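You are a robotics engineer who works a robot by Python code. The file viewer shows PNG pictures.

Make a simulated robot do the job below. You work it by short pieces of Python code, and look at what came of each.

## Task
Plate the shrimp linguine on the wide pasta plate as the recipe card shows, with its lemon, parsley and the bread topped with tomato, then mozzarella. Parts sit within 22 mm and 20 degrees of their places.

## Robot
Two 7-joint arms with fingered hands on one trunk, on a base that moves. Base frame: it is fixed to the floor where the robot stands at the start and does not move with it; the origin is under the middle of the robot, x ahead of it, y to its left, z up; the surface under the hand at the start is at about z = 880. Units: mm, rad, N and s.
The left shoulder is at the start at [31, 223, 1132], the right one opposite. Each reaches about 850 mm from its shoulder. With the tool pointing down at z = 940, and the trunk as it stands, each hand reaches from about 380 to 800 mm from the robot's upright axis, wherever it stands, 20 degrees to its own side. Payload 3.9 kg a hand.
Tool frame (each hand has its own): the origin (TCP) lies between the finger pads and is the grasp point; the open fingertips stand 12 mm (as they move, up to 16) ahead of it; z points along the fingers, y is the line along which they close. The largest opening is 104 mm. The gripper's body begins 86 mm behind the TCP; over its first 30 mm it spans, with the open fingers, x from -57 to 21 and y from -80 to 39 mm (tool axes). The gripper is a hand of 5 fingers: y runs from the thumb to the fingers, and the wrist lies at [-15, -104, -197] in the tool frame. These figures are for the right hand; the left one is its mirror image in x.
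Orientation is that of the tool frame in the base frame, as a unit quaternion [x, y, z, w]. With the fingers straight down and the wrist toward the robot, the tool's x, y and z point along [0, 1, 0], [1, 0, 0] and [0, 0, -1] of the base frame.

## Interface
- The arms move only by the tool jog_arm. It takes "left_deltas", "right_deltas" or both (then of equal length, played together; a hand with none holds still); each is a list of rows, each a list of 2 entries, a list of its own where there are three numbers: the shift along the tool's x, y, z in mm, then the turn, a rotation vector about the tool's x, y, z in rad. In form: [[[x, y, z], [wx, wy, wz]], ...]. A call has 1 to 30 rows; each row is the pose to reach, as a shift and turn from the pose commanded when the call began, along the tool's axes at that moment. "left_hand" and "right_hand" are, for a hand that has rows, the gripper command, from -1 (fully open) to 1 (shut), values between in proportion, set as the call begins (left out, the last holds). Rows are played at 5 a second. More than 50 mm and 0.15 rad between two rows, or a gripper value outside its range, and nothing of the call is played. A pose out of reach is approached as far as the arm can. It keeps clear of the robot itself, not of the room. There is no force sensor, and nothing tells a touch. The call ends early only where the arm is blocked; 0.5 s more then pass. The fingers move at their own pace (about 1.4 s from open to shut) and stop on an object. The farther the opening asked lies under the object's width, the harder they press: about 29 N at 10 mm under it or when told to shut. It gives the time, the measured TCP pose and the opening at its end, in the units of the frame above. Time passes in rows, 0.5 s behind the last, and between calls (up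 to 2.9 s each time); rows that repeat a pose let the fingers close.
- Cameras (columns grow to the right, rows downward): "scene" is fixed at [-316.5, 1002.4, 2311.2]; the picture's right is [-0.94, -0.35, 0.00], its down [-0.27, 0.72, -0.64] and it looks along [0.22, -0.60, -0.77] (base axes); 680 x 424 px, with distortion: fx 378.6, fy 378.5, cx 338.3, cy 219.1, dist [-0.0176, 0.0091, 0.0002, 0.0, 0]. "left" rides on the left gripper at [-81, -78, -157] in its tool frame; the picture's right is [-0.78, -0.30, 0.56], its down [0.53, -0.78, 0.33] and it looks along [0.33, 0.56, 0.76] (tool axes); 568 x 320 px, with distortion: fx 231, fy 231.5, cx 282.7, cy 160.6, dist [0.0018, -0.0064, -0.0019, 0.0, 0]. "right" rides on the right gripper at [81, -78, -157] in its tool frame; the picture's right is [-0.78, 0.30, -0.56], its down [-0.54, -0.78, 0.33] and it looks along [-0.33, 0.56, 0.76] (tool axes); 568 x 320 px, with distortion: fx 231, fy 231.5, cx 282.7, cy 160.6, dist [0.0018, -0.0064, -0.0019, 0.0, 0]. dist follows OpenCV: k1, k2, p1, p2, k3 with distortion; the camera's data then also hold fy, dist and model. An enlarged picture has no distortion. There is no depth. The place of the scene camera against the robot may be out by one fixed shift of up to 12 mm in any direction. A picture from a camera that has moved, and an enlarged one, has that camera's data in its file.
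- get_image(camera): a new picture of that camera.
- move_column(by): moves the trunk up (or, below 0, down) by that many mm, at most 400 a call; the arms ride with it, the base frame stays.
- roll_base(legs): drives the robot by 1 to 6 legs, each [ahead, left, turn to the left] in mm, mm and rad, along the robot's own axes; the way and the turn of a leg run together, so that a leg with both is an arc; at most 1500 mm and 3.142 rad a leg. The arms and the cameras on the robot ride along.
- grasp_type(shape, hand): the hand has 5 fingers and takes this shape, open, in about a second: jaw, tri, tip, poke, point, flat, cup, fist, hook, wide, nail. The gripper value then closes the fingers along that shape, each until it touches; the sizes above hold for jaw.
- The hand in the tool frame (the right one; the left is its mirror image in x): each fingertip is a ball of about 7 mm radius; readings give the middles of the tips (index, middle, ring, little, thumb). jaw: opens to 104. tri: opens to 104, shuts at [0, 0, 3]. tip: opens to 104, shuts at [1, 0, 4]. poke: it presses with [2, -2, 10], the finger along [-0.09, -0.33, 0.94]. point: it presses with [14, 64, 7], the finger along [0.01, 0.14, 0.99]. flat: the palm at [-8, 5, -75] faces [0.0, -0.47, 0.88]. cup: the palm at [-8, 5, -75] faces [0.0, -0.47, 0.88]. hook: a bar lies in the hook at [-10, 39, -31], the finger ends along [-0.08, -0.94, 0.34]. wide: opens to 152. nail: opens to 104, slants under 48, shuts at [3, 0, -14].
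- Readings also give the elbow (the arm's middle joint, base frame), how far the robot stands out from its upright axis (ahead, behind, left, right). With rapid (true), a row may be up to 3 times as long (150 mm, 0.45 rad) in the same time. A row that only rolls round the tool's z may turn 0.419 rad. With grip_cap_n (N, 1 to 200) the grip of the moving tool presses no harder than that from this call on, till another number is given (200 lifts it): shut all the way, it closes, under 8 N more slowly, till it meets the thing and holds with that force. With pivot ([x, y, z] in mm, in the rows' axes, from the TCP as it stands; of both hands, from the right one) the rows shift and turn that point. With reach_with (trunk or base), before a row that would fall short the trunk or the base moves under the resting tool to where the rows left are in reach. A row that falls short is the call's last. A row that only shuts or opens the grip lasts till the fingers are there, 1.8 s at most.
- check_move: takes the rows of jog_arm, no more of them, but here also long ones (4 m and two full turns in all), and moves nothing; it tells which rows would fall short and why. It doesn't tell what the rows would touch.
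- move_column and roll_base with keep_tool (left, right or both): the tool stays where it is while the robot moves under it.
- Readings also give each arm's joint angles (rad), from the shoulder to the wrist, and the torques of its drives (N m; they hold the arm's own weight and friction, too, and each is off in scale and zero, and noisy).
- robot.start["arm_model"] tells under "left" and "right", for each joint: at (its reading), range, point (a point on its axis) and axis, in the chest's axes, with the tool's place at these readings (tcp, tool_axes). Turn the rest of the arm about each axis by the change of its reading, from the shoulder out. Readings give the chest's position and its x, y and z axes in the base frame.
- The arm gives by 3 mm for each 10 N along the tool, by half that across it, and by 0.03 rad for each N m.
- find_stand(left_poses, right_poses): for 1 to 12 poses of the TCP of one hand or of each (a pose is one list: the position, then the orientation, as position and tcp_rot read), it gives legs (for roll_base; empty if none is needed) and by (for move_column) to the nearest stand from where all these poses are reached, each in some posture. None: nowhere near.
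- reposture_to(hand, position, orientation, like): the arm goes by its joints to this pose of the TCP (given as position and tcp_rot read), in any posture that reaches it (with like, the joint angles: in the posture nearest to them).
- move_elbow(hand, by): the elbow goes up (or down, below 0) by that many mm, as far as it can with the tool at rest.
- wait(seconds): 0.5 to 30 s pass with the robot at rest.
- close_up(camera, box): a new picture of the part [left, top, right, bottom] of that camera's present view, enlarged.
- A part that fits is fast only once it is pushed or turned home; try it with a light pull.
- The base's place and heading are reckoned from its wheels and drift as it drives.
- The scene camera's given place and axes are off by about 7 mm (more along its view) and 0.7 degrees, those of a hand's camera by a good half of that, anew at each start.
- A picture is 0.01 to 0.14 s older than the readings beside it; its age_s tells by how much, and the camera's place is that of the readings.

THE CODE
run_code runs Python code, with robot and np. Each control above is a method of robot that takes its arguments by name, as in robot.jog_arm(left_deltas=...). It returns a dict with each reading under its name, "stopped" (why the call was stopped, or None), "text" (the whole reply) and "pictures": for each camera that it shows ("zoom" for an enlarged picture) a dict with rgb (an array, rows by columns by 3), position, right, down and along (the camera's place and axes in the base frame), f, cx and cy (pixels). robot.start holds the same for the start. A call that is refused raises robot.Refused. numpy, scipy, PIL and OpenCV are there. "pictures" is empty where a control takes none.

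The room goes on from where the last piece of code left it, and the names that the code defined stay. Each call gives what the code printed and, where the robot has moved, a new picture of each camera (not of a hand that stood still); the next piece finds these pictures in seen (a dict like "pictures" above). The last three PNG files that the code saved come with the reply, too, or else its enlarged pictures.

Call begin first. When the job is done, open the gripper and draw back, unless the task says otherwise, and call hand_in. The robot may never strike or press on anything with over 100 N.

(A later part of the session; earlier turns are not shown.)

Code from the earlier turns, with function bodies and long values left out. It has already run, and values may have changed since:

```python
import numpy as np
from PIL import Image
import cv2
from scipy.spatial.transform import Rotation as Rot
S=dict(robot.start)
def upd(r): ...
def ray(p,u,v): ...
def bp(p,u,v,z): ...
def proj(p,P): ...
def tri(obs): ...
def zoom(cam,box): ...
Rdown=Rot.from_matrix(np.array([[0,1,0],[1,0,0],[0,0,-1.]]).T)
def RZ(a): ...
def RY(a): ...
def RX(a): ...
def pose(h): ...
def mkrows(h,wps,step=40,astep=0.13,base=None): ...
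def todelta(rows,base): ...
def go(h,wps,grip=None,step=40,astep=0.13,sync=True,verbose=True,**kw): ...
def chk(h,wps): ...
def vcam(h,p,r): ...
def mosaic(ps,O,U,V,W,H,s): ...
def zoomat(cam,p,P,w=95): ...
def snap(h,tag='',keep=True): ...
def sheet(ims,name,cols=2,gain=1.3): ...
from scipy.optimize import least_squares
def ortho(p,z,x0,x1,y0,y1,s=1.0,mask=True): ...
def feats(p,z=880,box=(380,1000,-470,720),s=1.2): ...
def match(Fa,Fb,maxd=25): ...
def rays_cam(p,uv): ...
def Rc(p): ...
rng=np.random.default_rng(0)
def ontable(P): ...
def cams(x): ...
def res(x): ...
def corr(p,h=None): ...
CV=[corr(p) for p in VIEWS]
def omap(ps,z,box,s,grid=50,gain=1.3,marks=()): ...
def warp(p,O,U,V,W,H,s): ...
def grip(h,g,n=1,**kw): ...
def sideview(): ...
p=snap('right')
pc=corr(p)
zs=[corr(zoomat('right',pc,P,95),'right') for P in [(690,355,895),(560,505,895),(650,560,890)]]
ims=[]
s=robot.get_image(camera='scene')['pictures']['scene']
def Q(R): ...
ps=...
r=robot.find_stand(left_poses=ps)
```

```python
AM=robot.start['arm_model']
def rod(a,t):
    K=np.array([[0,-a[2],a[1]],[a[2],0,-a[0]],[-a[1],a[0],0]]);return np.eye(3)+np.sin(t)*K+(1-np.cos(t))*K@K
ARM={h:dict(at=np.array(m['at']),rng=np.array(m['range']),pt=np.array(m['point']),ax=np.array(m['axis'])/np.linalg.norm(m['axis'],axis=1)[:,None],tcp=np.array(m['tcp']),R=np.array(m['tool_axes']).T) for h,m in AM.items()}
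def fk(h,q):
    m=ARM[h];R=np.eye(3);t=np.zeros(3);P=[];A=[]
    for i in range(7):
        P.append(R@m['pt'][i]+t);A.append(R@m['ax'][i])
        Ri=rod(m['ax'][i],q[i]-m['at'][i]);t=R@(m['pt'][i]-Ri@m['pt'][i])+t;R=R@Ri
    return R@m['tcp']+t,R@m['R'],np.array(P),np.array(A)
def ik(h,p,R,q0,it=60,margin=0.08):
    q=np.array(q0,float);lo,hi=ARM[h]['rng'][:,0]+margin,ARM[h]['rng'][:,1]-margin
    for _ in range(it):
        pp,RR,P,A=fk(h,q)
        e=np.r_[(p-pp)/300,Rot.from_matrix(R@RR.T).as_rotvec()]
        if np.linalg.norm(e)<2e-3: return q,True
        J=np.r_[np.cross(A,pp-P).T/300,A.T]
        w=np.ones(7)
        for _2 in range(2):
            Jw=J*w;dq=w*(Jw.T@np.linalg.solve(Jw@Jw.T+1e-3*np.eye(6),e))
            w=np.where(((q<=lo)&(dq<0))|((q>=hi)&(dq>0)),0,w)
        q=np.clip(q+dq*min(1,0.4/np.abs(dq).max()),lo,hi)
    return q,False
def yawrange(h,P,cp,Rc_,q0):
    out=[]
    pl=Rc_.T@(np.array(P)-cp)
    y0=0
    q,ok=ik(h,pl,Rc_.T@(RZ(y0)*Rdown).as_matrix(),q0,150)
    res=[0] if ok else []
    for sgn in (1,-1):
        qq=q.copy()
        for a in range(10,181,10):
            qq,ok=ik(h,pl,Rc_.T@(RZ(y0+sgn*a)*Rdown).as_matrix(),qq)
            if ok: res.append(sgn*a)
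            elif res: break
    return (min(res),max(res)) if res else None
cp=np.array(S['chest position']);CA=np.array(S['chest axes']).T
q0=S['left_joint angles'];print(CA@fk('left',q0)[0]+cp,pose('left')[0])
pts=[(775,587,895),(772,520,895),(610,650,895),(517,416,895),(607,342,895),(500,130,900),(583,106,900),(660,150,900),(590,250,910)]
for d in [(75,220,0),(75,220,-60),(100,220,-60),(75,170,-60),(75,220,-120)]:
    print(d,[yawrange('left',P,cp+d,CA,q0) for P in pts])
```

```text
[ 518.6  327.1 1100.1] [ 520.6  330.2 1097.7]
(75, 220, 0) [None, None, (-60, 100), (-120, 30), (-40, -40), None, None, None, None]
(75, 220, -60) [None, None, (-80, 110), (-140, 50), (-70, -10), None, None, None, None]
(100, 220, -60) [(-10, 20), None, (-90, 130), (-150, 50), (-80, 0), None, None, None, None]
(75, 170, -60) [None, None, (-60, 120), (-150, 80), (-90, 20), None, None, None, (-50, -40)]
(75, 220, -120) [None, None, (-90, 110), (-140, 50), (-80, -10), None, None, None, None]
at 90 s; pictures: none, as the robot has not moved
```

```python
def ikls(h,p,R,q0,margin=0.06):
    lo,hi=ARM[h]['rng'][:,0]+margin,ARM[h]['rng'][:,1]-margin
    q0=np.clip(q0,lo+1e-4,hi-1e-4)
    def f(q):
        pp,RR,P,A=fk(h,q);return np.r_[(pp-p)/300,Rot.from_matrix(RR@R.T).as_rotvec(),0.003*(q-q0)]
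    def jac(q):
        pp,RR,P,A=fk(h,q);return np.r_[np.cross(A,pp-P).T/300,A.T,0.003*np.eye(7)]
    s=least_squares(f,q0,jac,bounds=(lo,hi),max_nfev=40)
    return s.x,np.linalg.norm(s.fun[:6])<4e-3
print(np.linalg.det(ARM['left']['R']),np.linalg.det(CA))
np.set_printoptions(precision=2,suppress=True)
for P in [(583,106,900),(772,520,895)]:
    pl=CA.T@(np.array(P)-cp-[75,220,-60])
    print(ikls('left',pl,CA.T@Rdown.as_matrix(),q0))
    for k in range(6):
        print(ikls('left',pl,CA.T@Rdown.as_matrix(),rng.uniform(*ARM['left']['rng'].T)))
chk('left',[((508,-114,960),Rdown)]);chk('left',[((697,300,955),Rdown)]);
np.set_printoptions(precision=1,suppress=True)
```

```text
1.000056413096 1.00000132
(array([-1.09,  2.51,  1.27,  2.09,  1.11, -1.  ,  1.61]), np.False_)
(array([-1.09,  2.51,  1.27,  2.09, -2.03,  1.  , -1.53]), np.False_)
(array([ 0.74, -0.28, -0.1 ,  1.65, -2.8 ,  1.6 ,  2.94]), np.False_)
(array([-1.09,  2.51,  1.27,  2.09,  1.11, -1.  ,  1.61]), np.False_)
(array([ 0.65, -0.34, -0.36,  1.95,  2.8 ,  1.84,  2.94]), np.False_)
(array([ 1.78, -0.34,  2.51,  0.16,  0.99,  1.19,  2.94]), np.False_)
(array([ 1.67, -0.  , -1.48,  1.49, -2.21,  1.59, -1.69]), np.True_)
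(array([-1.09,  2.51,  0.88,  1.15,  1.74, -0.7 ,  0.52]), np.False_)
(array([-1.09,  2.51,  0.88,  1.15, -1.4 ,  0.7 , -2.63]), np.False_)
(array([-1.09,  2.51,  0.88,  1.15, -1.4 ,  0.7 , -2.63]), np.False_)
(array([ 1.58,  0.65, -1.32,  1.03, -1.97,  1.12, -2.74]), np.True_)
(array([ 1.8 ,  0.65, -1.77,  1.03,  1.46, -0.94,  0.45]), np.True_)
(array([ 1.29,  0.46, -0.57,  1.03,  0.66, -1.39,  0.18]), np.True_)
(array([ 2.1 , -0.13,  2.51,  1.03,  1.16,  0.66,  2.35]), np.True_)
left hand would fall short: row 1 (row 1: joint 1, 2 at its end (1 is at the shoulder); short by 211.0 mm and 0.0 rad; another posture of the arm reaches the last pose; with reach_with the robot looks for a place from which the rows are in reach)
left fingertips at the last pose, as now bent (base frame): [[525.0, -114.0, 957.0], [504.0, -105.0, 1008.0], [501.0, -89.0, 1016.0], [500.0, -77.0, 1022.0], [490.0, -114.0, 958.0]]
every row is in reach
left fingertips at the last pose, as now bent (base frame): [[714.0, 300.0, 952.0], [693.0, 309.0, 1003.0], [690.0, 325.0, 1011.0], [689.0, 337.0, 1017.0], [679.0, 300.0, 953.0]]
at 90 s; pictures: scene
```

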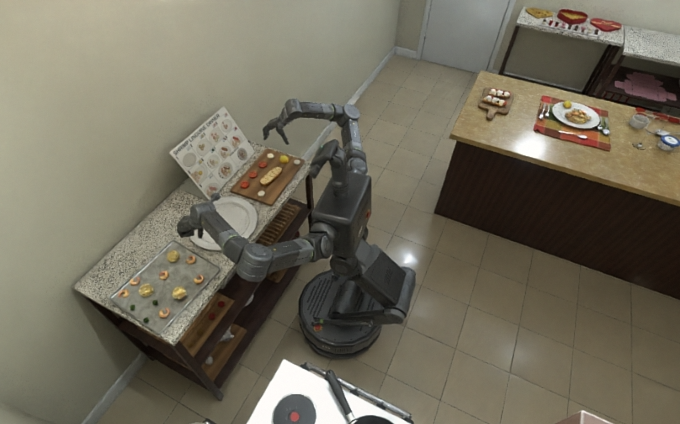

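```python
def yawrange(h,P,cp,Rc_,q0,head=0):
    Rc_=RZ(head).as_matrix()@Rc_
    pl=Rc_.T@(np.array(P)-cp)
    for y0 in (0,-30,30,-60):
        q,ok=ikls(h,pl,Rc_.T@(RZ(y0)*Rdown).as_matrix(),q0)
        if ok: break
    else: return None
    res=[y0]
    for sgn in (1,-1):
        qq=q.copy()
        for a in range(10,181,10):
            q2,ok=ikls(h,pl,Rc_.T@(RZ(y0+sgn*a)*Rdown).as_matrix(),qq)
            if ok and np.abs(q2-qq).max()<0.9: res.append(y0+sgn*a);qq=q2
            else: break
    return (min(res),max(res))
qA=np.array([1.8,0.65,-1.77,1.3,1.46,-0.94,0.45]);qB=np.array([1.58,0.65,-1.32,1.3,-1.97,1.12,-2.5])
print(pts)
for nm,q in(('A',qA),('B',qB)):
  for d in [(75,220,-60),(90,150,-60),(90,80,-60),(90,150,-130),(90,150,20)]:
    print(nm,d,[yawrange('left',P,cp+d,CA,q) for P in pts])
```

```text
[(775, 587, 895), (772, 520, 895), (610, 650, 895), (517, 416, 895), (607, 342, 895), (500, 130, 900), (583, 106, 900), (660, 150, 900), (590, 250, 910)]
A (75, 220, -60) [(-30, 70), (-50, 80), (-110, 150), (-180, 120), (-170, 130), (-180, 80), (-140, 50), (-100, 50), (-170, 120)]
A (90, 150, -60) [(-20, 80), (-40, 80), (-80, 150), (-180, 120), (-180, 130), (-180, 100), (-170, 100), (-120, 90), (-180, 130)]
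A (90, 80, -60) [(0, 60), (-20, 80), (-50, 140), (-180, 120), (-180, 140), (-180, 110), (-180, 120), (-130, 110), (-180, 130)]
A (90, 150, -130) [(-20, 70), (-40, 80), (-80, 140), (-180, 120), (-160, 140), (-180, 110), (-160, 90), (-120, 80), (-160, 130)]
A (90, 150, 20) [(-20, 80), (-40, 80), (-80, 160), (-180, 100), (-180, 130), (-180, 90), (-170, 100), (-120, 90), (-180, 120)]
B (75, 220, -60) [(0, 70), (0, 80), (0, 150), (-40, 180), (-40, 140), (-70, 80), (-60, 50), (-50, 50), (-50, 120)]
B (90, 150, -60) [(10, 80), (0, 80), (10, 150), (-30, 180), (-30, 180), (-70, 180), (-60, 100), (-40, 90), (-50, 180)]
B (90, 80, -60) [(20, 60), (10, 80), (20, 140), (-20, 180), (-30, 180), (-60, 180), (-50, 180), (-40, 110), (-40, 180)]
B (90, 150, -130) [(10, 70), (0, 80), (10, 140), (-30, 180), (-30, 140), (-70, 180), (-60, 90), (-40, 80), (-40, 130)]
B (90, 150, 20) [(10, 80), (0, 80), (0, 160), (-30, 180), (-40, 180), (-70, 180), (-60, 100), (-50, 90), (-50, 180)]
at 90 s; pictures: none, as the robot has not moved
```

```python
go('left',[((500,330,1180),Rdown)])
cp=np.array(S['chest position']);CA=np.array(S['chest axes']).T
q,ok=ikls('left',CA.T@(np.array([520,330,1180])-cp),CA.T@Rdown.as_matrix(),qA);print(q,ok, CA@fk('left',q)[2][3]+cp)
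try:
    r=upd(robot.reposture_to(hand='left',position=[520,330,1180],orientation=Q(Rdown),like=[float(x) for x in q]));print(r['text'])
except robot.Refused as e: print('refused',e)
```

```text
left at [ 500.   330.4 1182.4] err [0.  0.4 2.4] aerr [0.2 0.  0.2] w 19.2 t 91.6 
[ 2.3  1.  -1.6  1.6  1.6 -1.5  0.6] True [ 188.4  486.8 1235.4]
time: 96.8
left_position: [519.5, 330.1, 1180.8]
left_tcp_rot: [0.707, 0.708, -0.001, 0.0]
left_grip_width: 19.2
left_shape: tip
left_fingertips: [[-0.3, 17.7, 3.8], [9.3, -4.4, -46.8], [25.4, -6.5, -54.9], [36.8, -7.5, -60.7], [-0.7, -18.2, 3.0]]
left_joint angles: [2.213, 1.011, -1.546, 1.576, 1.529, -1.527, 0.567]
left_joint torques: [11.77, -4.03, 6.49, -1.18, -0.38, 0.67, 0.05]
left_elbow: [196.1, 490.5, 1231.2]
right_position: [469.5, -300.2, 1120.3]
right_tcp_rot: [0.707, 0.707, 0.003, 0.0]
right_grip_width: 103.7
right_shape: jaw
right_fingertips: [[5.5, 57.9, 2.9], [-11.0, 58.6, 3.4], [-27.7, 59.6, -1.0], [-42.2, 56.8, -19.3], [0.1, -59.3, 1.8]]
right_joint angles: [2.054, 1.145, -1.429, 1.93, -1.691, 1.527, -2.36]
right_joint torques: [10.69, -3.98, 5.97, -1.95, -0.64, -0.68, -0.04]
right_elbow: [168.8, -512.0, 1187.7]
trunk travel left (down, up): [-245.0, 146.0]
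robot x, y, heading: [-1.8, -1.3, -0.001]
stands out: [563.0, 396.0, 556.0, 583.0]
chest position: [-5.9, 0.1, 1129.5]
chest axes: [[0.9969, 0.0, -0.0783], [0.0, 1.0, 0.0], [0.0783, 0.0, 0.9969]]
at 97 s; pictures: scene, left
```

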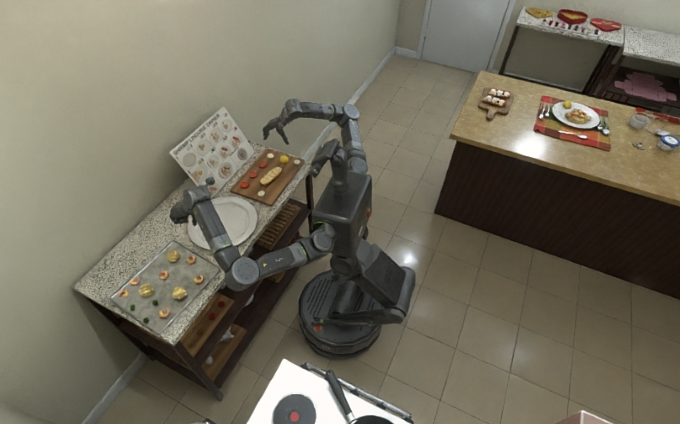

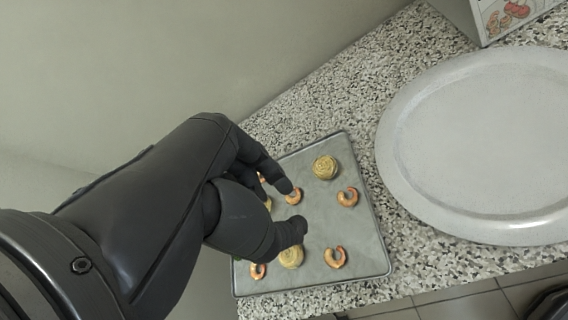

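```python
r=upd(robot.roll_base(legs=[[0,160,0],[90,0,0]]));print(r['stopped'],S['robot x, y, heading'])
r=upd(robot.move_column(by=-50));print(r['text'])
```

```text
None [91.0, 157.3, -0.003]
time: 100.9
left_position: [608.7, 488.9, 1132.5]
left_tcp_rot: [0.707, 0.708, 0.0, 0.001]
left_grip_width: 19.2
left_shape: tip
left_fingertips: [[-0.3, 17.7, 3.8], [9.3, -4.4, -46.8], [25.4, -6.5, -54.9], [36.8, -7.5, -60.7], [-0.7, -18.2, 3.0]]
left_joint angles: [1.801, 0.92, -0.801, 1.63, 1.248, -1.881, 0.534]
left_joint torques: [12.68, -1.08, 4.25, -0.17, -0.47, 0.7, -0.03]
left_elbow: [349.1, 635.1, 1105.5]
right_position: [558.5, -140.4, 1071.8]
right_tcp_rot: [0.707, 0.707, 0.005, 0.0]
right_grip_width: 103.7
right_shape: jaw
right_fingertips: [[5.5, 57.9, 2.9], [-11.0, 58.6, 3.4], [-27.7, 59.6, -1.0], [-42.2, 56.8, -19.3], [0.1, -59.3, 1.8]]
right_joint angles: [1.756, 1.108, -0.929, 1.983, -1.775, 1.745, -2.367]
right_joint torques: [10.69, -1.25, 5.05, -2.01, -0.73, -0.74, -0.1]
right_elbow: [296.9, -351.1, 1091.2]
trunk travel left (down, up): [-195.0, 196.0]
robot x, y, heading: [90.9, 157.3, -0.001]
stands out: [562.0, 417.0, 553.0, 586.0]
chest position: [101.3, 159.4, 1076.0]
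chest axes: [[0.99, -0.0008, -0.1413], [0.0008, 1.0, 0.0001], [0.1413, -0.0002, 0.99]]
at 101 s; pictures: scene, right, left
```

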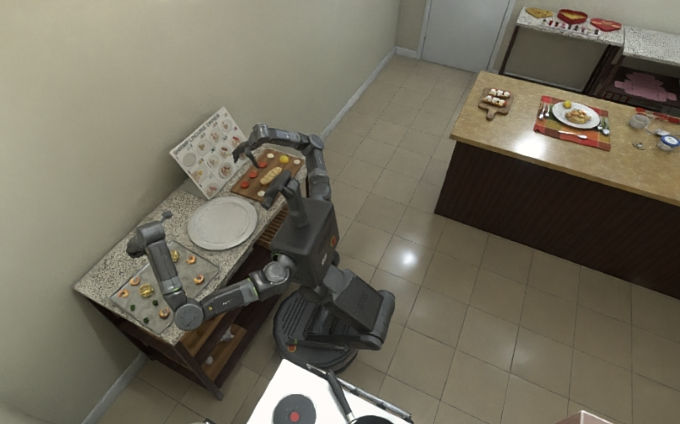

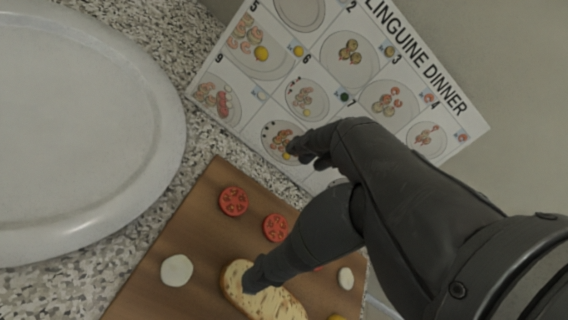

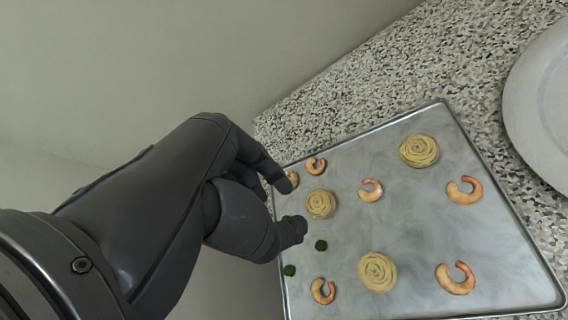

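```python
FC=[feats(p) for p in CV]
def drift(p):
    f=feats(p);A=[];B=[]
    for g_ in FC:
        g=match(f,g_,30)
        if len(g)>5:
            t=ontable(g_[0][g[:,1]]);A.append(f[0][g[:,0]][t]);B.append(g_[0][g[:,1]][t])
    A=np.concatenate(A)[:,:2];B=np.concatenate(B)[:,:2]
    M,inl=cv2.estimateAffinePartial2D(B.astype(np.float32),A.astype(np.float32),ransacReprojThreshold=2.5)
    c=B[inl[:,0]>0].mean(0)
    print('n',inl.sum(),'at',c,'shift',M@np.r_[c,1]-c,'rot',round(np.degrees(np.arctan2(M[1,0],M[0,0])),2),'scale',round(np.hypot(M[0,0],M[1,0]),4))
    return M
drift(corr(seen['left'],'left'));drift(corr(seen['right'],'right'))
IT={'S1':(775,587),'S2':(772,520),'S3':(673,453),'S4':(607,342),'S5':(560,600),'S6':(517,416),'N1':(693,354),'N2':(557,505),'N3':(694,543),'P1':(700,625),'P2':(625,575),'P3':(611,650)}
ZI={}
def look(h,P,R,names,z=890):
    go(h,[(P,R)]);upd(robot.wait(seconds=0.6))
    p=corr(snap(h,keep=False))
    for n in names:
        ZI.setdefault(n,[]).append(corr(zoomat(h,p,(*IT[n],z),110),h))
    return p
p=look('left',(735,640,1030),RZ(15)*Rdown,['S1','S2','N3','P1','P2','S3']);print(p['position'])
p=look('left',(620,650,1030),RZ(0)*Rdown,['S5','N2','P3','P2','P1','N3']);print(p['position'])
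p=look('left',(620,480,1030),RZ(0)*Rdown,['S6','S4','N1','S3','N2']);print(p['position']);drift(p)
p=look('left',(720,470,1030),RZ(0)*Rdown,['S3','S4','N1']);print(p['position']);drift(p)
ims=[]
for n in IT:
    for z in ZI[n][:2]:
        x,y=IT[n];im=omap([z],890 if n[0]!='N' else 893,(x-40,x+40,y-40,y+40),4,grid=10,gain=1.1);cv2.putText(im,n,(140,310),0,0.8,(255,0,0),2);ims.append(im)
sheet(ims,'it.png',5,1)
```

```text
n 1097 at [850.7 282.5] shift [-1.5 -1.8] rot -0.18 scale 1.0
n 219 at [830.8  85.9] shift [ 1.2 -0.1] rot -0.48 scale 0.999
left at [ 736.   641.1 1027.4] err [ 1.   1.1 -2.6] aerr [-0.   0.2 -0. ] w 19.2 t 102.7 
[ 684.4  546.4 1183. ]
left at [ 618.9  649.6 1029.1] err [-1.1 -0.4 -0.9] aerr [0.2 0.2 0.2] w 19.2 t 104.4 
[ 545.3  572.7 1184.8]
left at [ 619.9  479.  1030. ] err [-0.1 -1.   0. ] aerr [-0.2 -0.2 -0.2] w 19.2 t 106.7 
[ 545.4  403.1 1185.6]
n 985 at [850.7 337.4] shift [-0.2 -1.4] rot -0.13 scale 1.0018
left at [ 719.5  470.  1030.4] err [-0.5  0.   0.4] aerr [0.3 0.3 0.3] w 19.2 t 108.3 
[ 646.   391.6 1184.4]
n 1022 at [859.5 325.4] shift [ 0.1 -1.6] rot -0.16 scale 1.0017
at 109 s; pictures: scene, left, it.png
```

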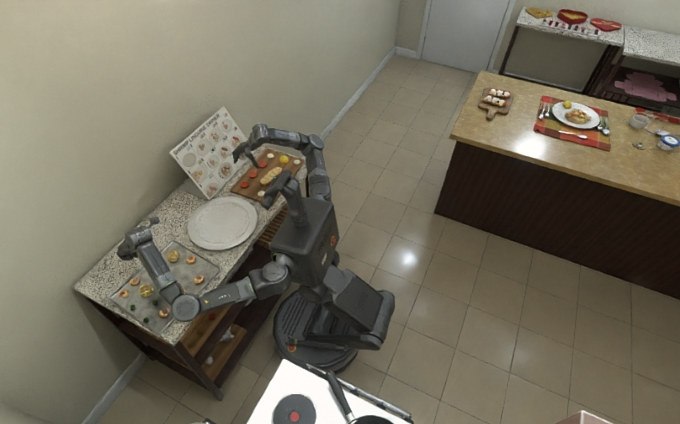

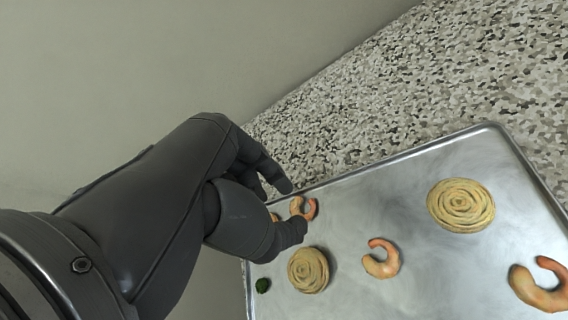

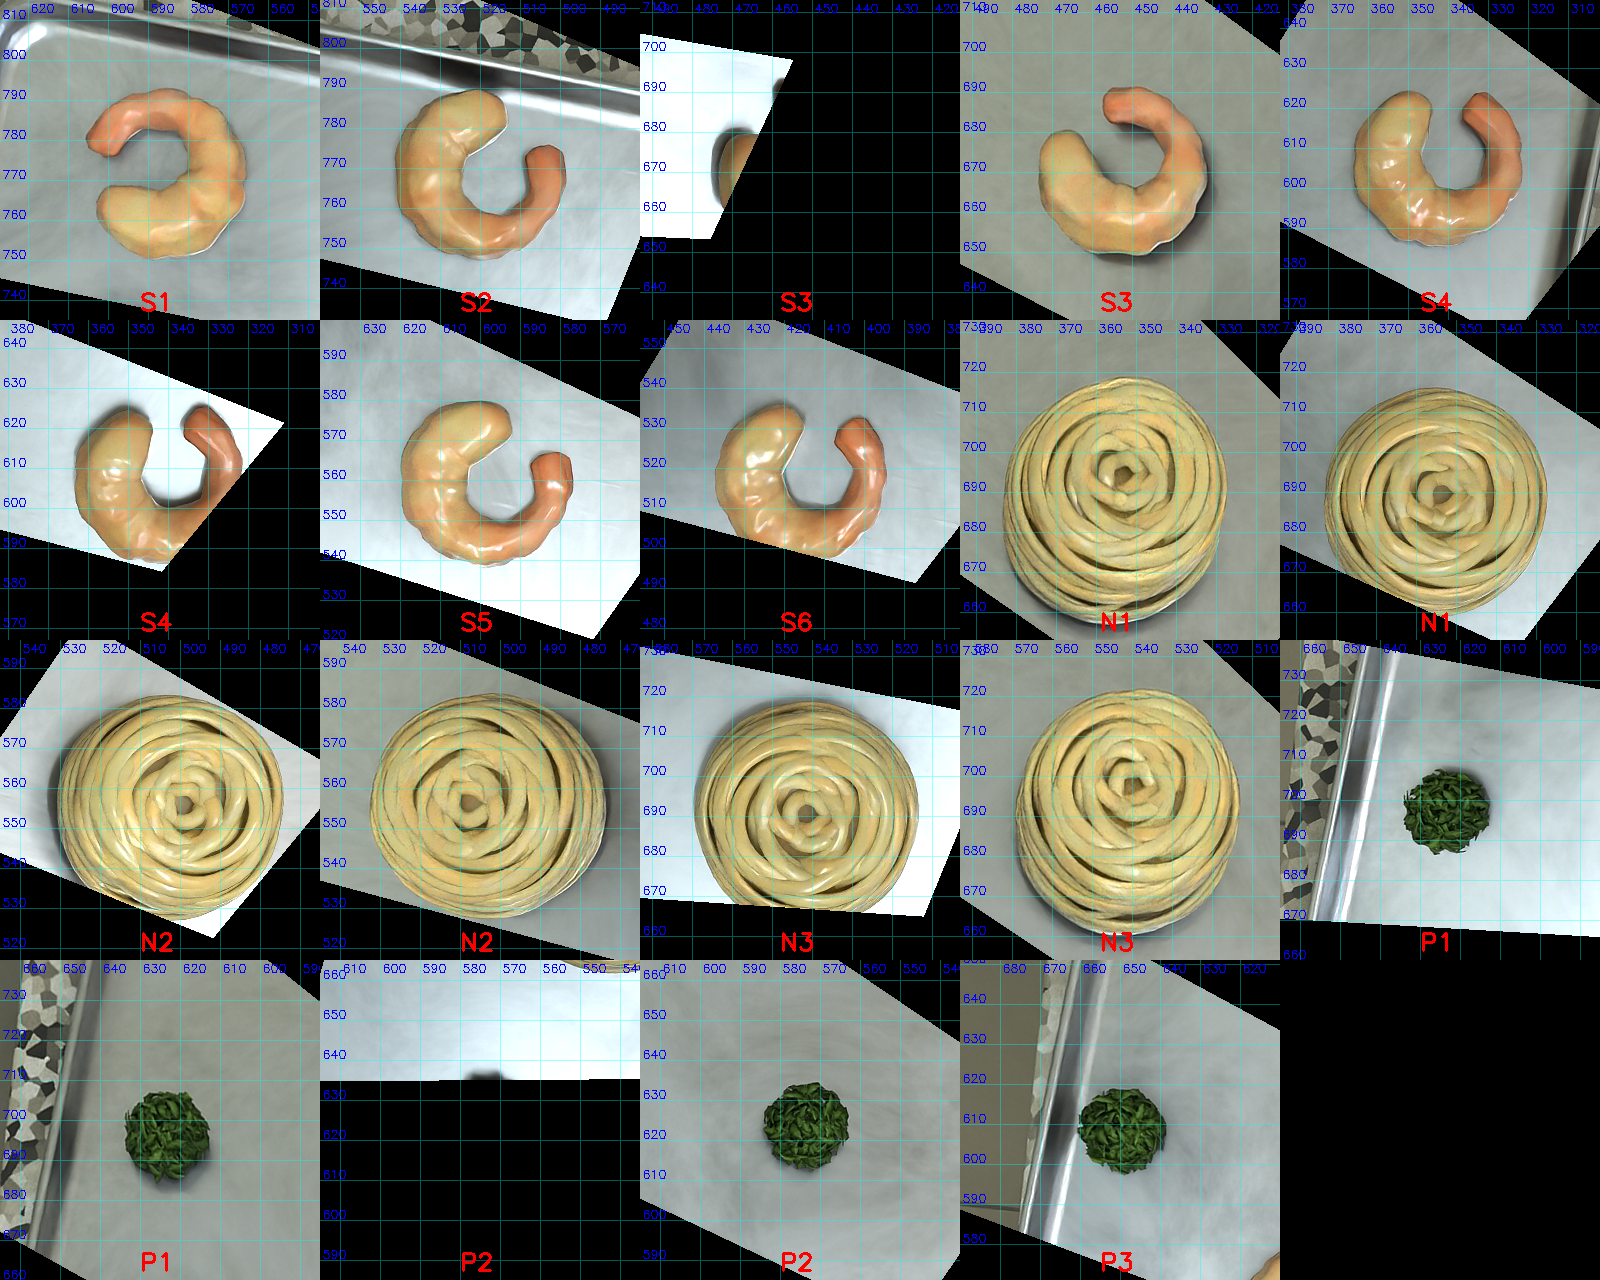

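```python
from scipy.optimize import minimize
from scipy import ndimage as ndi
def smask(im):
    f=im.astype(float);m=(f[...,0]-f[...,2])/(f.sum(-1)/3+10)>0.22
    m=ndi.binary_opening(m,iterations=2);m=ndi.binary_closing(m,iterations=3)
    l,n=ndi.label(m)
    if n==0: return m
    return l==(1+np.argmax(ndi.sum(m,l,range(1,n+1))))
def maskpts(z,x,y,zz=889,s=4,r=32):
    im,mk=ortho(z,zz,x-r,x+r,y-r,y+r,s);im[~mk]=0
    return smask(im),im
m5,im5=maskpts(ZI['S5'][0],560,600)
vv,uu=np.nonzero(m5);TP=np.c_[592-vv/4,632-uu/4]
c5,r5=cv2.minEnclosingCircle(TP.astype(np.float32));print(c5,r5,TP.mean(0))
PHI5=-48.
def rot2(a): a=np.radians(a);return np.array([[np.cos(a),-np.sin(a)],[np.sin(a),np.cos(a)]])
TPL=(TP-c5)@rot2(-PHI5).T   # template, opening along +x
cn=max(cv2.findContours(m5.astype(np.uint8),cv2.RETR_EXTERNAL,cv2.CHAIN_APPROX_NONE)[0],key=len)[:,0]
TOL=(np.c_[592-cn[:,1]/4,632-cn[:,0]/4]-c5)@rot2(-PHI5).T
def fitsh(m,x1,y1,s,init=None,sig=3):
    f=ndi.gaussian_filter(m.astype(float),sig);T=TPL[::5]
    def cost(v):
        P=T@rot2(v[2]*3).T+v[:2];return -ndi.map_coordinates(f,[(x1-P[:,0])*s,(y1-P[:,1])*s],order=1).mean()
    vv,uu=np.nonzero(m);c=np.array([x1-vv.mean()/s,y1-uu.mean()/s]);best=None
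    for a in (range(-180,180,40) if init is None else [init]):
        v0=np.r_[c-rot2(a)@TPL.mean(0),a/3]
        r=minimize(cost,v0,method='Nelder-Mead',options=dict(initial_simplex=np.r_[[v0],v0+2*np.eye(3)],xatol=0.05,fatol=1e-4))
        if best is None or r.fun<best.fun: best=r
    return np.r_[best.x[:2],(best.x[2]*3+180)%360-180],-best.fun
SH={}
for n,k in [('S1',0),('S2',0),('S3',2),('S4',0),('S5',0),('S6',0)]:
    x,y=IT[n];m,im=maskpts(ZI[n][k],x,y);SH[n],sc_=fitsh(m,x+32,y+32,4);print(n,SH[n],round(sc_,2))
# card
top=np.array(Image.open('top.png')).astype(float);SC=328/824
om=(top[...,0]>190)&(top[...,0]-top[...,1]>60)&(top[...,1]>80)&(top[...,2]>40)
om=ndi.binary_closing(om,iterations=3)
CS={}
vis=top.astype(np.uint8).copy()
for n,(u,v) in dict(A=(335,447),B=(484,500),C=(364,602),D=(355,306),E=(505,649),F=(405,731)).items():
    yy,xx=np.mgrid[:om.shape[0],:om.shape[1]];m=om&(np.hypot(xx-u,yy-v)<62)
    CS[n],sc_=fitsh(m,501*SC,485*SC,1/SC);print(n,CS[n],round(sc_,2))
    P=TOL@rot2(CS[n][2]).T+CS[n][:2];cv2.polylines(vis,[np.c_[485-P[:,1]/SC,501-P[:,0]/SC].round().astype(np.int32)],True,(0,0,255),1)
Image.fromarray(vis[200:820,220:780]).resize((1120,1240)).save('f.png')
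```

```text
(559.8076171875, 598.8214111328125) 21.918315887451172 [558.6 601.3]
S1 [772.3 586.9  88.7] 0.95
S2 [768.9 520.1 -48.5] 0.95
S3 [671.7 452.7  33.1] 0.95
S4 [607.1 342.2  -9.9] 0.95
S5 [559.8 598.8 -48. ] 0.95
S6 [517.7 415.6 -21.3] 0.9
A [  20.6   58.6 -119.5] 0.44
B [ 0.4  0.2 21.1] 0.45
C [-39.7  46.4 -47.8] 0.45
D [  76.    50.2 -119. ] 0.3
E [-58.8  -9.1 -50.2] 0.24
F [-91.2  31.3  22.3] 0.24
at 109 s; pictures: f.png
```

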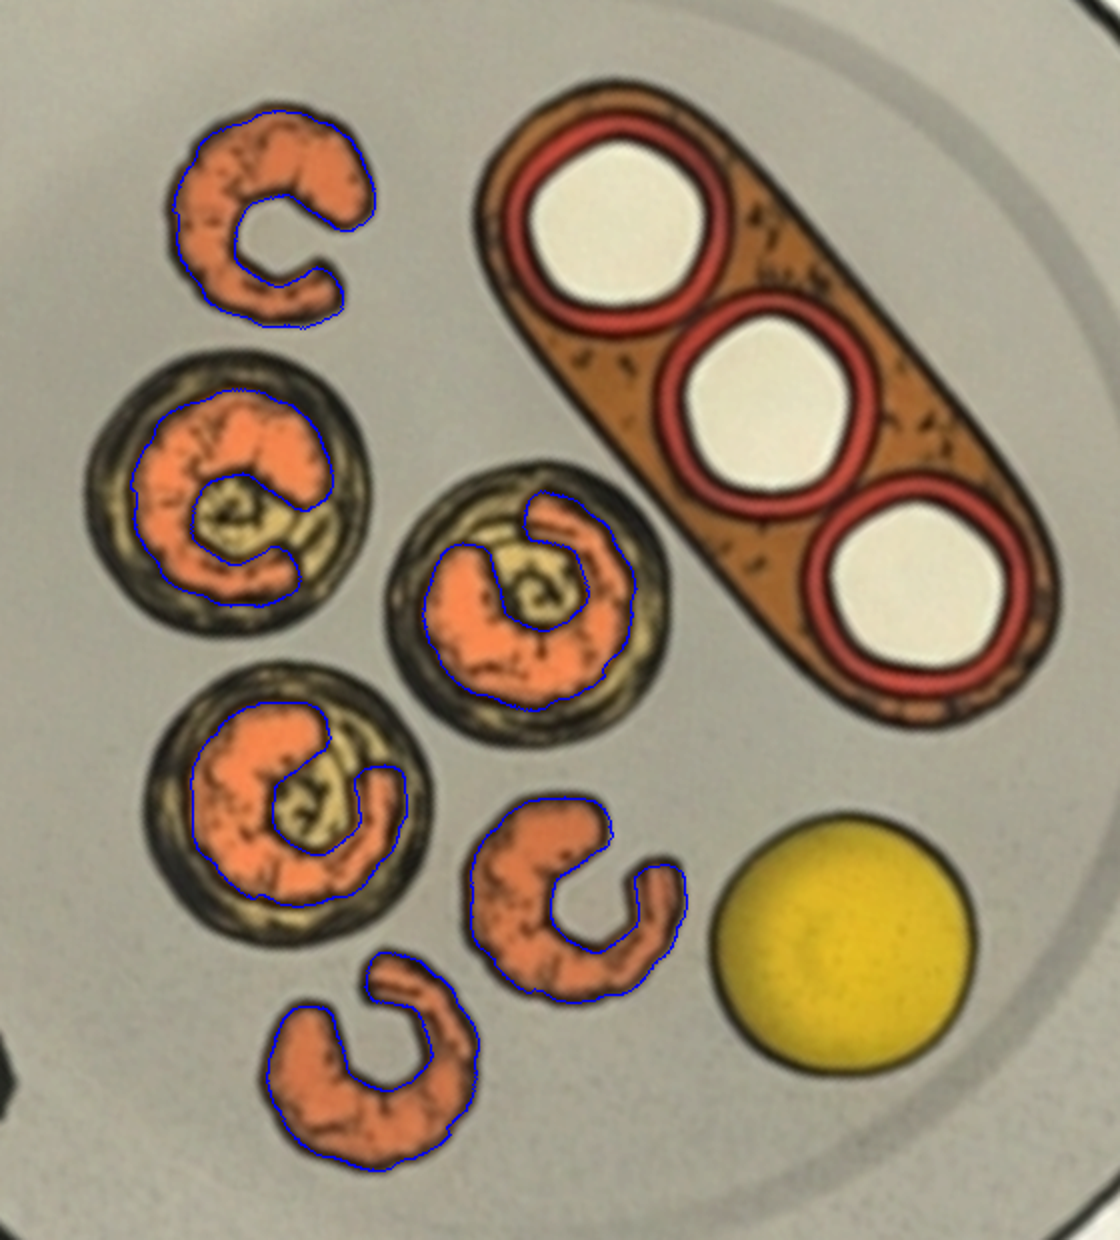

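```python
IT['PC']=(583,106);IT['PR']=(590,245);IT['TR']=(620,430)
ZI['PC']=[];ZI['PR']=[];ZI['TR']=[]
PV=[]
PV.append(look('left',(640,480,1030),RZ(-30)*Rdown,['TR','PR']))
PV.append(look('left',(620,320,1030),RZ(-30)*Rdown,['PC','PR']))
PV.append(look('left',(640,150,1030),RZ(0)*Rdown,['PC','PR']))
PV.append(look('left',(560,200,1030),RZ(-10)*Rdown,['PC','PR']))
def hp(im,mk):
    g=cv2.cvtColor(im,cv2.COLOR_RGB2GRAY).astype(np.float32)
    g=cv2.GaussianBlur(g,(0,0),1.2)-cv2.GaussianBlur(g,(0,0),6);return g
def sweep(a,b,x,y,r,zs,s=3):
    out=[]
    for z in zs:
        ia,ma=ortho(a,z,x-r,x+r,y-r,y+r,s);ib,mb=ortho(b,z,x-r,x+r,y-r,y+r,s)
        m=cv2.erode((ma&mb).astype(np.uint8),np.ones((21,21),np.uint8))>0
        if m.sum()<100: return None
        A=hp(ia,ma);B=hp(ib,mb)
        best=-1
        for dx in range(-3,4):
            for dy in range(-3,4):
                d=(a['position']-b['position'])[:2];d/=np.linalg.norm(d)
                if abs(dx*d[0]+dy*d[1])>0.5: continue
                Bs=np.roll(B,(dx,dy),(0,1));best=max(best,np.corrcoef(A[m],Bs[m])[0,1])
        out.append(best)
    k=int(np.argmax(out));return zs[k],round(out[k],2)
zs=np.arange(876,905,1.0)
for i,j in[(0,1),(0,2),(1,2)]: print('floor',sweep(ZI['PC'][i],ZI['PC'][j],583,106,35,zs))
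for i,j in[(0,1),(0,2),(1,2),(1,3)]: print('rim',sweep(ZI['PR'][i],ZI['PR'][j],590,252,12,zs),'table',sweep(ZI['PR'][i],ZI['PR'][j],570,285,10,zs))
sheet([omap([z],898,(550,630,200,290),4,grid=10,gain=1) for z in ZI['PR']]+[omap([p],898,(400,780,-90,290),0.95,marks=[(583,105,164),(583,105,131)],gain=1) for p in PV],'f.png',4,1)
```

```text
left at [ 639.7  479.7 1028.9] err [-0.3 -0.3 -1.1] aerr [-0.  -0.2 -0.4] w 19.2 t 110.4 
left at [ 620.9  321.3 1030.5] err [0.9 1.3 0.5] aerr [ 0.2 -0.   0. ] w 19.2 t 113.1 
left at [ 639.9  148.5 1029. ] err [-0.1 -1.5 -1. ] aerr [ 0.1 -0.1  0.2] w 19.2 t 115.2 
left at [ 560.8  199.7 1027.8] err [ 0.8 -0.3 -2.2] aerr [-0.2  0.3 -0.2] w 19.2 t 117.1 
floor (np.float64(884.0), np.float64(0.06))
floor (np.float64(885.0), np.float64(0.1))
floor (np.float64(884.0), np.float64(0.04))
rim (np.float64(885.0), np.float64(0.25)) table None
rim (np.float64(890.0), np.float64(0.31)) table None
rim (np.float64(892.0), np.float64(0.18)) table None
rim (np.float64(887.0), np.float64(0.13)) table None
at 118 s; pictures: scene, left, f.png
```

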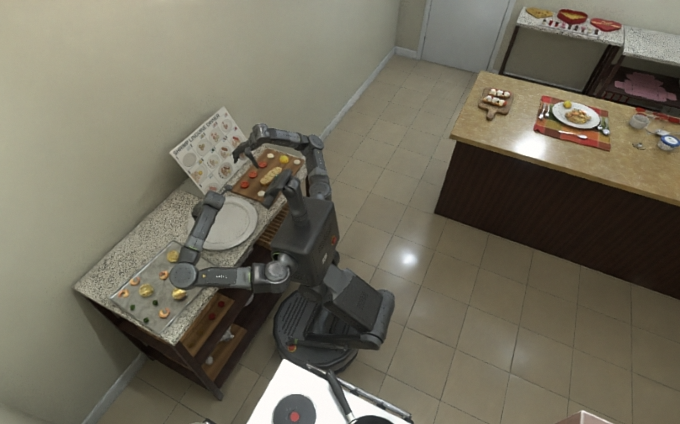

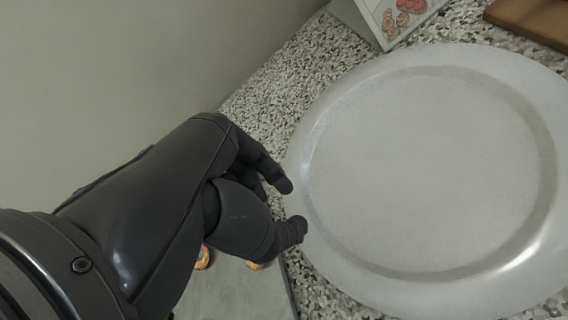

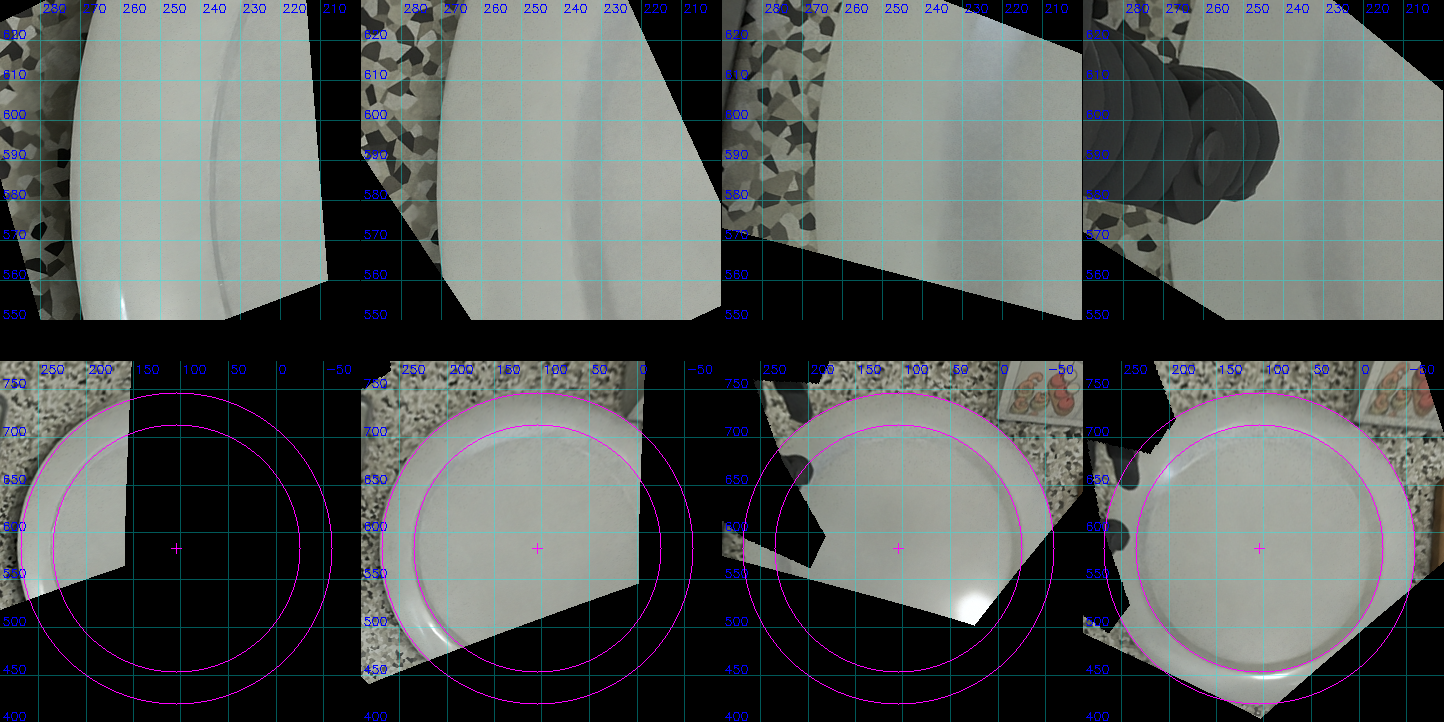

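```python
PC=np.array([583,105.5]);LROT=-5.
def L2B(p): return PC+rot2(LROT)@np.array(p[:2],float)
def px2L(u,v): return np.array([(501-v)*SC,(485-u)*SC])
TG={'nA':L2B(px2L(334,447)),'nB':L2B(px2L(484,502)),'nC':L2B(px2L(364,602)),'lem':L2B(px2L(642,672)),
 'p1':L2B(px2L(121,436)),'p2':L2B(px2L(127,596)),'p3':L2B(px2L(200,739)),'bread':L2B(px2L(603.5,402)),
 't1':L2B(px2L(528,311)),'t2':L2B(px2L(603,402)),'t3':L2B(px2L(679,492))}
for k,v in CS.items(): TG['s'+k]=np.r_[L2B(v),v[2]+LROT]
print(TG)
def G(w): return float(np.clip(1-w/52,-1,1))
def RD(yaw): return RZ(yaw)*Rdown
P,R=(520,-220,1020),RZ(12)*RX(48)*Rdown
print(proj(vcam('right',P,R),[(583,106,890),(620,500,890)]))
chk('right',[(P,R)])
go('right',[((520,-240,1060),Rdown),(P,R)])
upd(robot.grasp_type(shape='tri',hand='left'))
go('left',[((620,300,1030),RD(0)),((687,355.5,1000),RD(-10)),((687,355.5,930),RD(-10))],grip=G(74))
go('left',[((687,355.5,925),RD(-10))])
print(S['left_fingertips'],S['left_joint angles'])
```

```text
{'nA': array([609.7, 163.5]), 'nB': array([582.6, 105.9]), 'nC': array([547.1, 157. ]), 'lem': array([509.7,  49.2]), 'p1': array([621.4, 247.6]), 'p2': array([557.7, 250.8]), 'p3': array([498.5, 226.8]), 'bread': array([618.1,  55.1]), 't1': array([656.9,  81.9]), 't2': array([618.2,  55.3]), 't3': array([579.8,  28.3]), 'sA': array([ 608.6,  162.1, -124.5]), 'sB': array([583.5, 105.6,  16.1]), 'sC': array([547.5, 155.2, -52.8]), 'sD': array([ 663.1,  148.9, -124. ]), 'sE': array([523.6, 101.6, -55.2]), 'sF': array([494.8, 144.6,  17.3])}
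[[172.1 150.4]
 [ 93.4 106.2]]
every row is in reach
right fingertips at the last pose, as now bent (base frame): [[574.0, -202.0, 1023.0], [577.0, -212.0, 1010.0], [580.0, -226.0, 1000.0], [583.0, -250.0, 1001.0], [461.0, -230.0, 1020.0]]
right at [ 518.6 -221.6 1025.8] err [-1.4 -1.6  5.8] aerr [-4.6  0.  -0.9] w 103.7 t 121.1 
left at [685.4 356.2 929.4] err [-1.6  0.7 -0.6] aerr [0. 0. 0.] w 74.1 t 124.2 
left at [687.1 355.2 926.2] err [ 0.1 -0.3  1.2] aerr [0.  0.2 0. ] w 74.2 t 124.8 
[[-8.4, 43.7, 4.2], [9.4, 42.9, 4.1], [25.4, -6.5, -54.9], [35.9, -7.7, -62.4], [0.1, -45.2, 2.3]] [1.581, 0.789, -1.234, 1.681, 1.098, -1.321, 0.696]
at 125 s; pictures: scene, right, left
```

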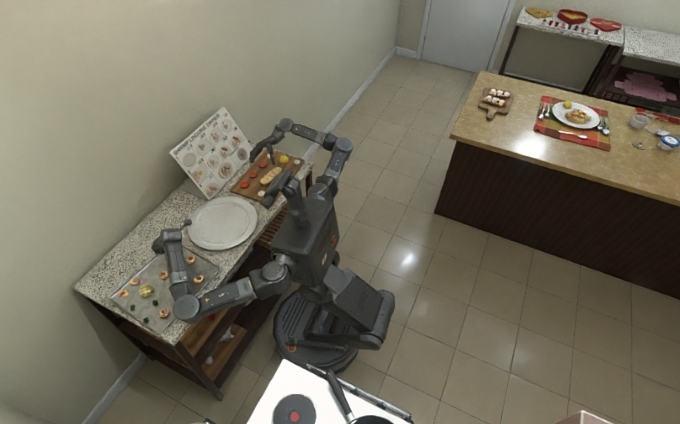

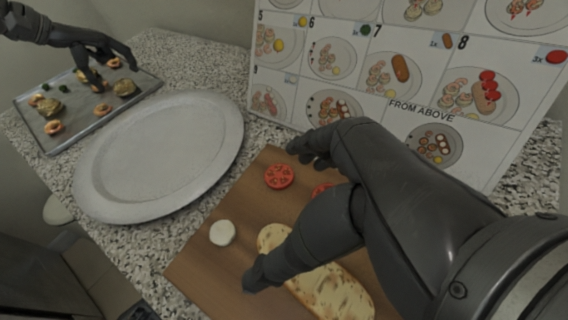

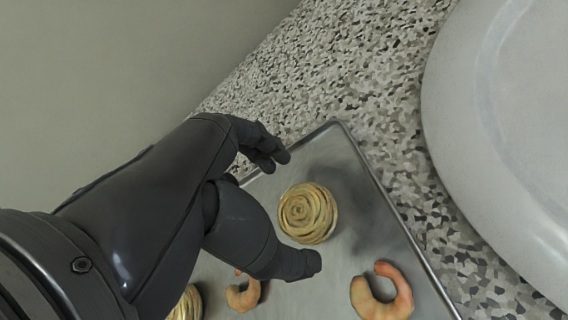

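```python
def getcam(h):
    return corr(snap(h,keep=False))
def side(cam,P,W=150,H=110,s=4,gain=1.6,pc=None,marks=()):
    pc=pc or getcam(cam);P=np.array(P,float);d=P-pc['position'];dist=np.linalg.norm(d);d/=dist
    depth=dist*(d@pc['along'])
    w=np.clip(231*np.hypot(W,H)*1.5/depth*(1 if cam!='scene' else 1.2),95,500)
    z=corr(zoomat(cam,pc,P,w),cam)
    u=np.cross(d,[0,0,1]);u/=np.linalg.norm(u);v=np.cross(d,u)
    O=P-W/2*u-H/2*v
    im,m=warp(z,O,u,v,W,H,s);im=np.clip(im*gain,0,255).astype(np.uint8)
    for mk in marks:
        mk=np.atleast_2d(mk);rr=mk-z['position'];t=dist/(rr@d);Q_=z['position']+rr*t[:,None]-O
        px=np.c_[Q_@u,Q_@v]*s
        if len(px)==1: cv2.drawMarker(im,tuple(int(a) for a in px[0]),(255,0,255),cv2.MARKER_CROSS,8,1)
        else: cv2.polylines(im,[px.round().astype(np.int32)],True,(255,0,255),1)
    return im
def circ(x,y,z,r): a=np.linspace(0,2*np.pi,60);return np.c_[x+r*np.cos(a),y+r*np.sin(a),np.full(60,z)]
def both(P,marks=(),name='f.png',W=150,H=110):
    sheet([side('left',P,W,H,marks=marks,gain=1.3),side('right',P,W,H,marks=marks,gain=1.8)],name,2,1)
def tips(h):
    p,r=pose(h);return p+r.apply(np.array(S[h+'_fingertips']))
go('left',[((687,355.5,905),RD(-10),10),((687,355.5,896),RD(-10),5)])
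print(tips('left'))
both((687,355.5,895),[circ(687,355.5,890,28),(687,355.5,907.5)])
```

```text
left at [688.4 354.1 896.3] err [ 1.4 -1.4  0.3] aerr [0. 0. 0.] w 74.2 t 126.1 
[[730.  338.3 892.1]
 [732.3 355.9 892.2]
 [686.4 380.2 951.2]
 [687.  390.8 958.7]
 [643.9 362.  894. ]]
at 126 s; pictures: scene, left, f.png
```

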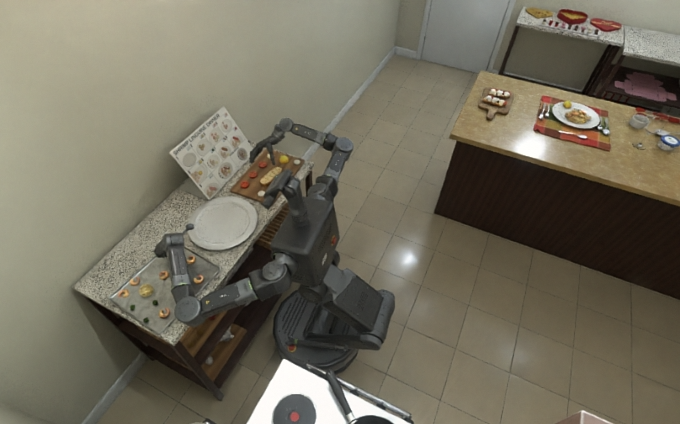

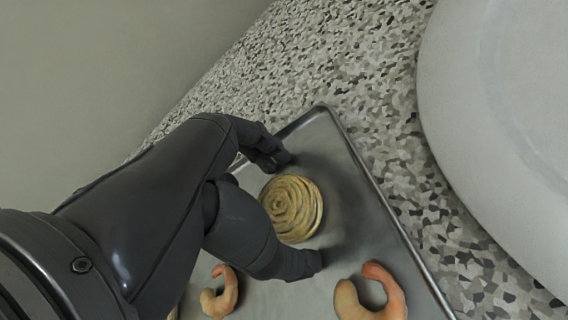

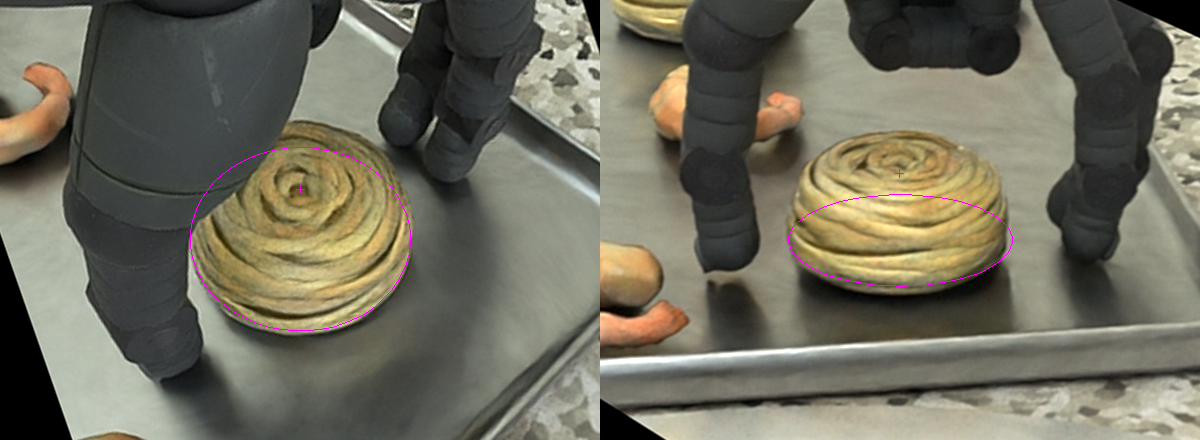

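```python
go('left',[((687,355.5,896),RD(-10),5)])
r=grip('left',1,1,grip_cap_n=5);print(S['left_grip_width'],S['time'],S['left_fingertips'])
r=grip('left',1,3);print(S['left_grip_width'],S['time'],S['left_fingertips'])
go('left',[((687,355.5,912),RD(-10),6),((687,355.5,940),RD(-10),15)])
print(S['left_fingertips'])
both((687,355.5,935),[circ(687,355.5,934,28),(687,355.5,951.5)])
```

```text
left at [686.1 357.1 896.1] err [-0.9  1.6  0.1] aerr [-0.2  0.   0. ] w 74.2 t 126.8 
48.2 128.4 [[-8.5, 29.6, 3.5], [9.2, 29.8, 4.4], [24.5, -6.4, -56.8], [35.5, -8.1, -63.4], [-0.5, -35.6, 3.2]]
47.6 129.2 [[-8.3, 29.2, 3.6], [8.5, 29.8, 4.0], [24.8, -6.3, -63.4], [36.0, -6.9, -67.5], [-0.2, -34.6, 2.4]]
left at [688.  355.6 940.1] err [1.  0.1 0.1] aerr [ 0.3 -0.4  0. ] w 47.9 t 130.6 
[[-8.3, 29.2, 3.6], [8.5, 29.8, 4.0], [25.0, -6.2, -63.9], [37.7, -5.4, -69.2], [0.1, -35.1, 3.0]]
at 131 s; pictures: scene, left, f.png
```

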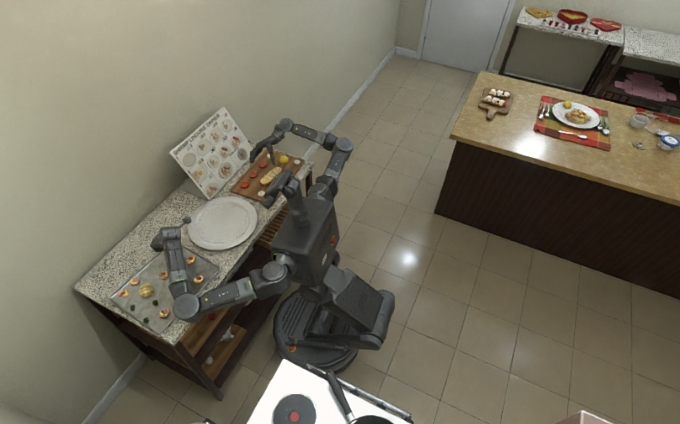

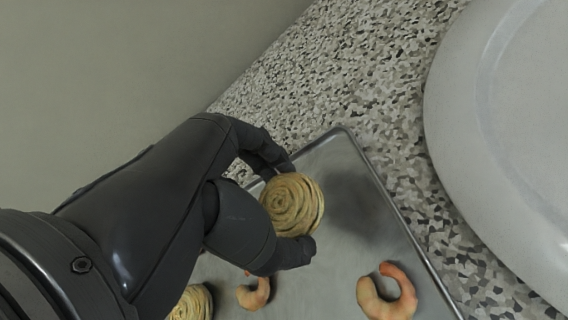

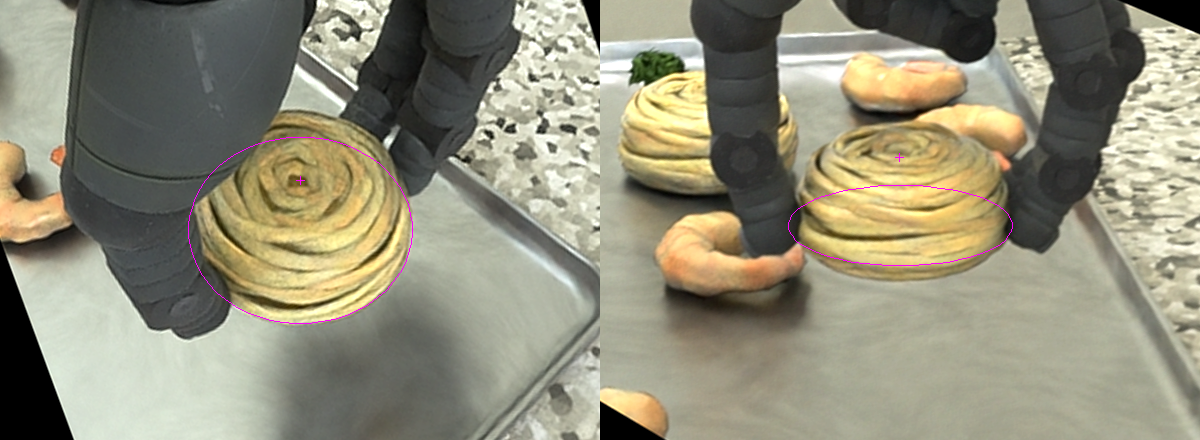

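```python
def yv(yaw): return np.array([np.cos(np.radians(yaw)),np.sin(np.radians(yaw))])
NB=np.array([581.5,107.5]);NA=np.array([609.,166]);NC=np.array([545.5,159])
yaw=-20;T=NB+2*yv(yaw)
go('left',[((687,355.5,970),RD(-10),20),((*T,970),RD(yaw),30),((*T,915),RD(yaw),15)])
go('left',[((*T,900),RD(yaw),5)])
both((*NB,897),[circ(*NB,894,28),(*NB,911.5)])
```

```text
left at [582.6 106.5 914.8] err [-0.8 -0.3 -0.2] aerr [-0.1 -0.1 -0.2] w 47.0 t 134.0 
left at [584.3 106.  899. ] err [ 0.9 -0.8 -1. ] aerr [-0.2  0.   0.3] w 47.0 t 135.1
at 135 s; pictures: scene, left, f.png
```

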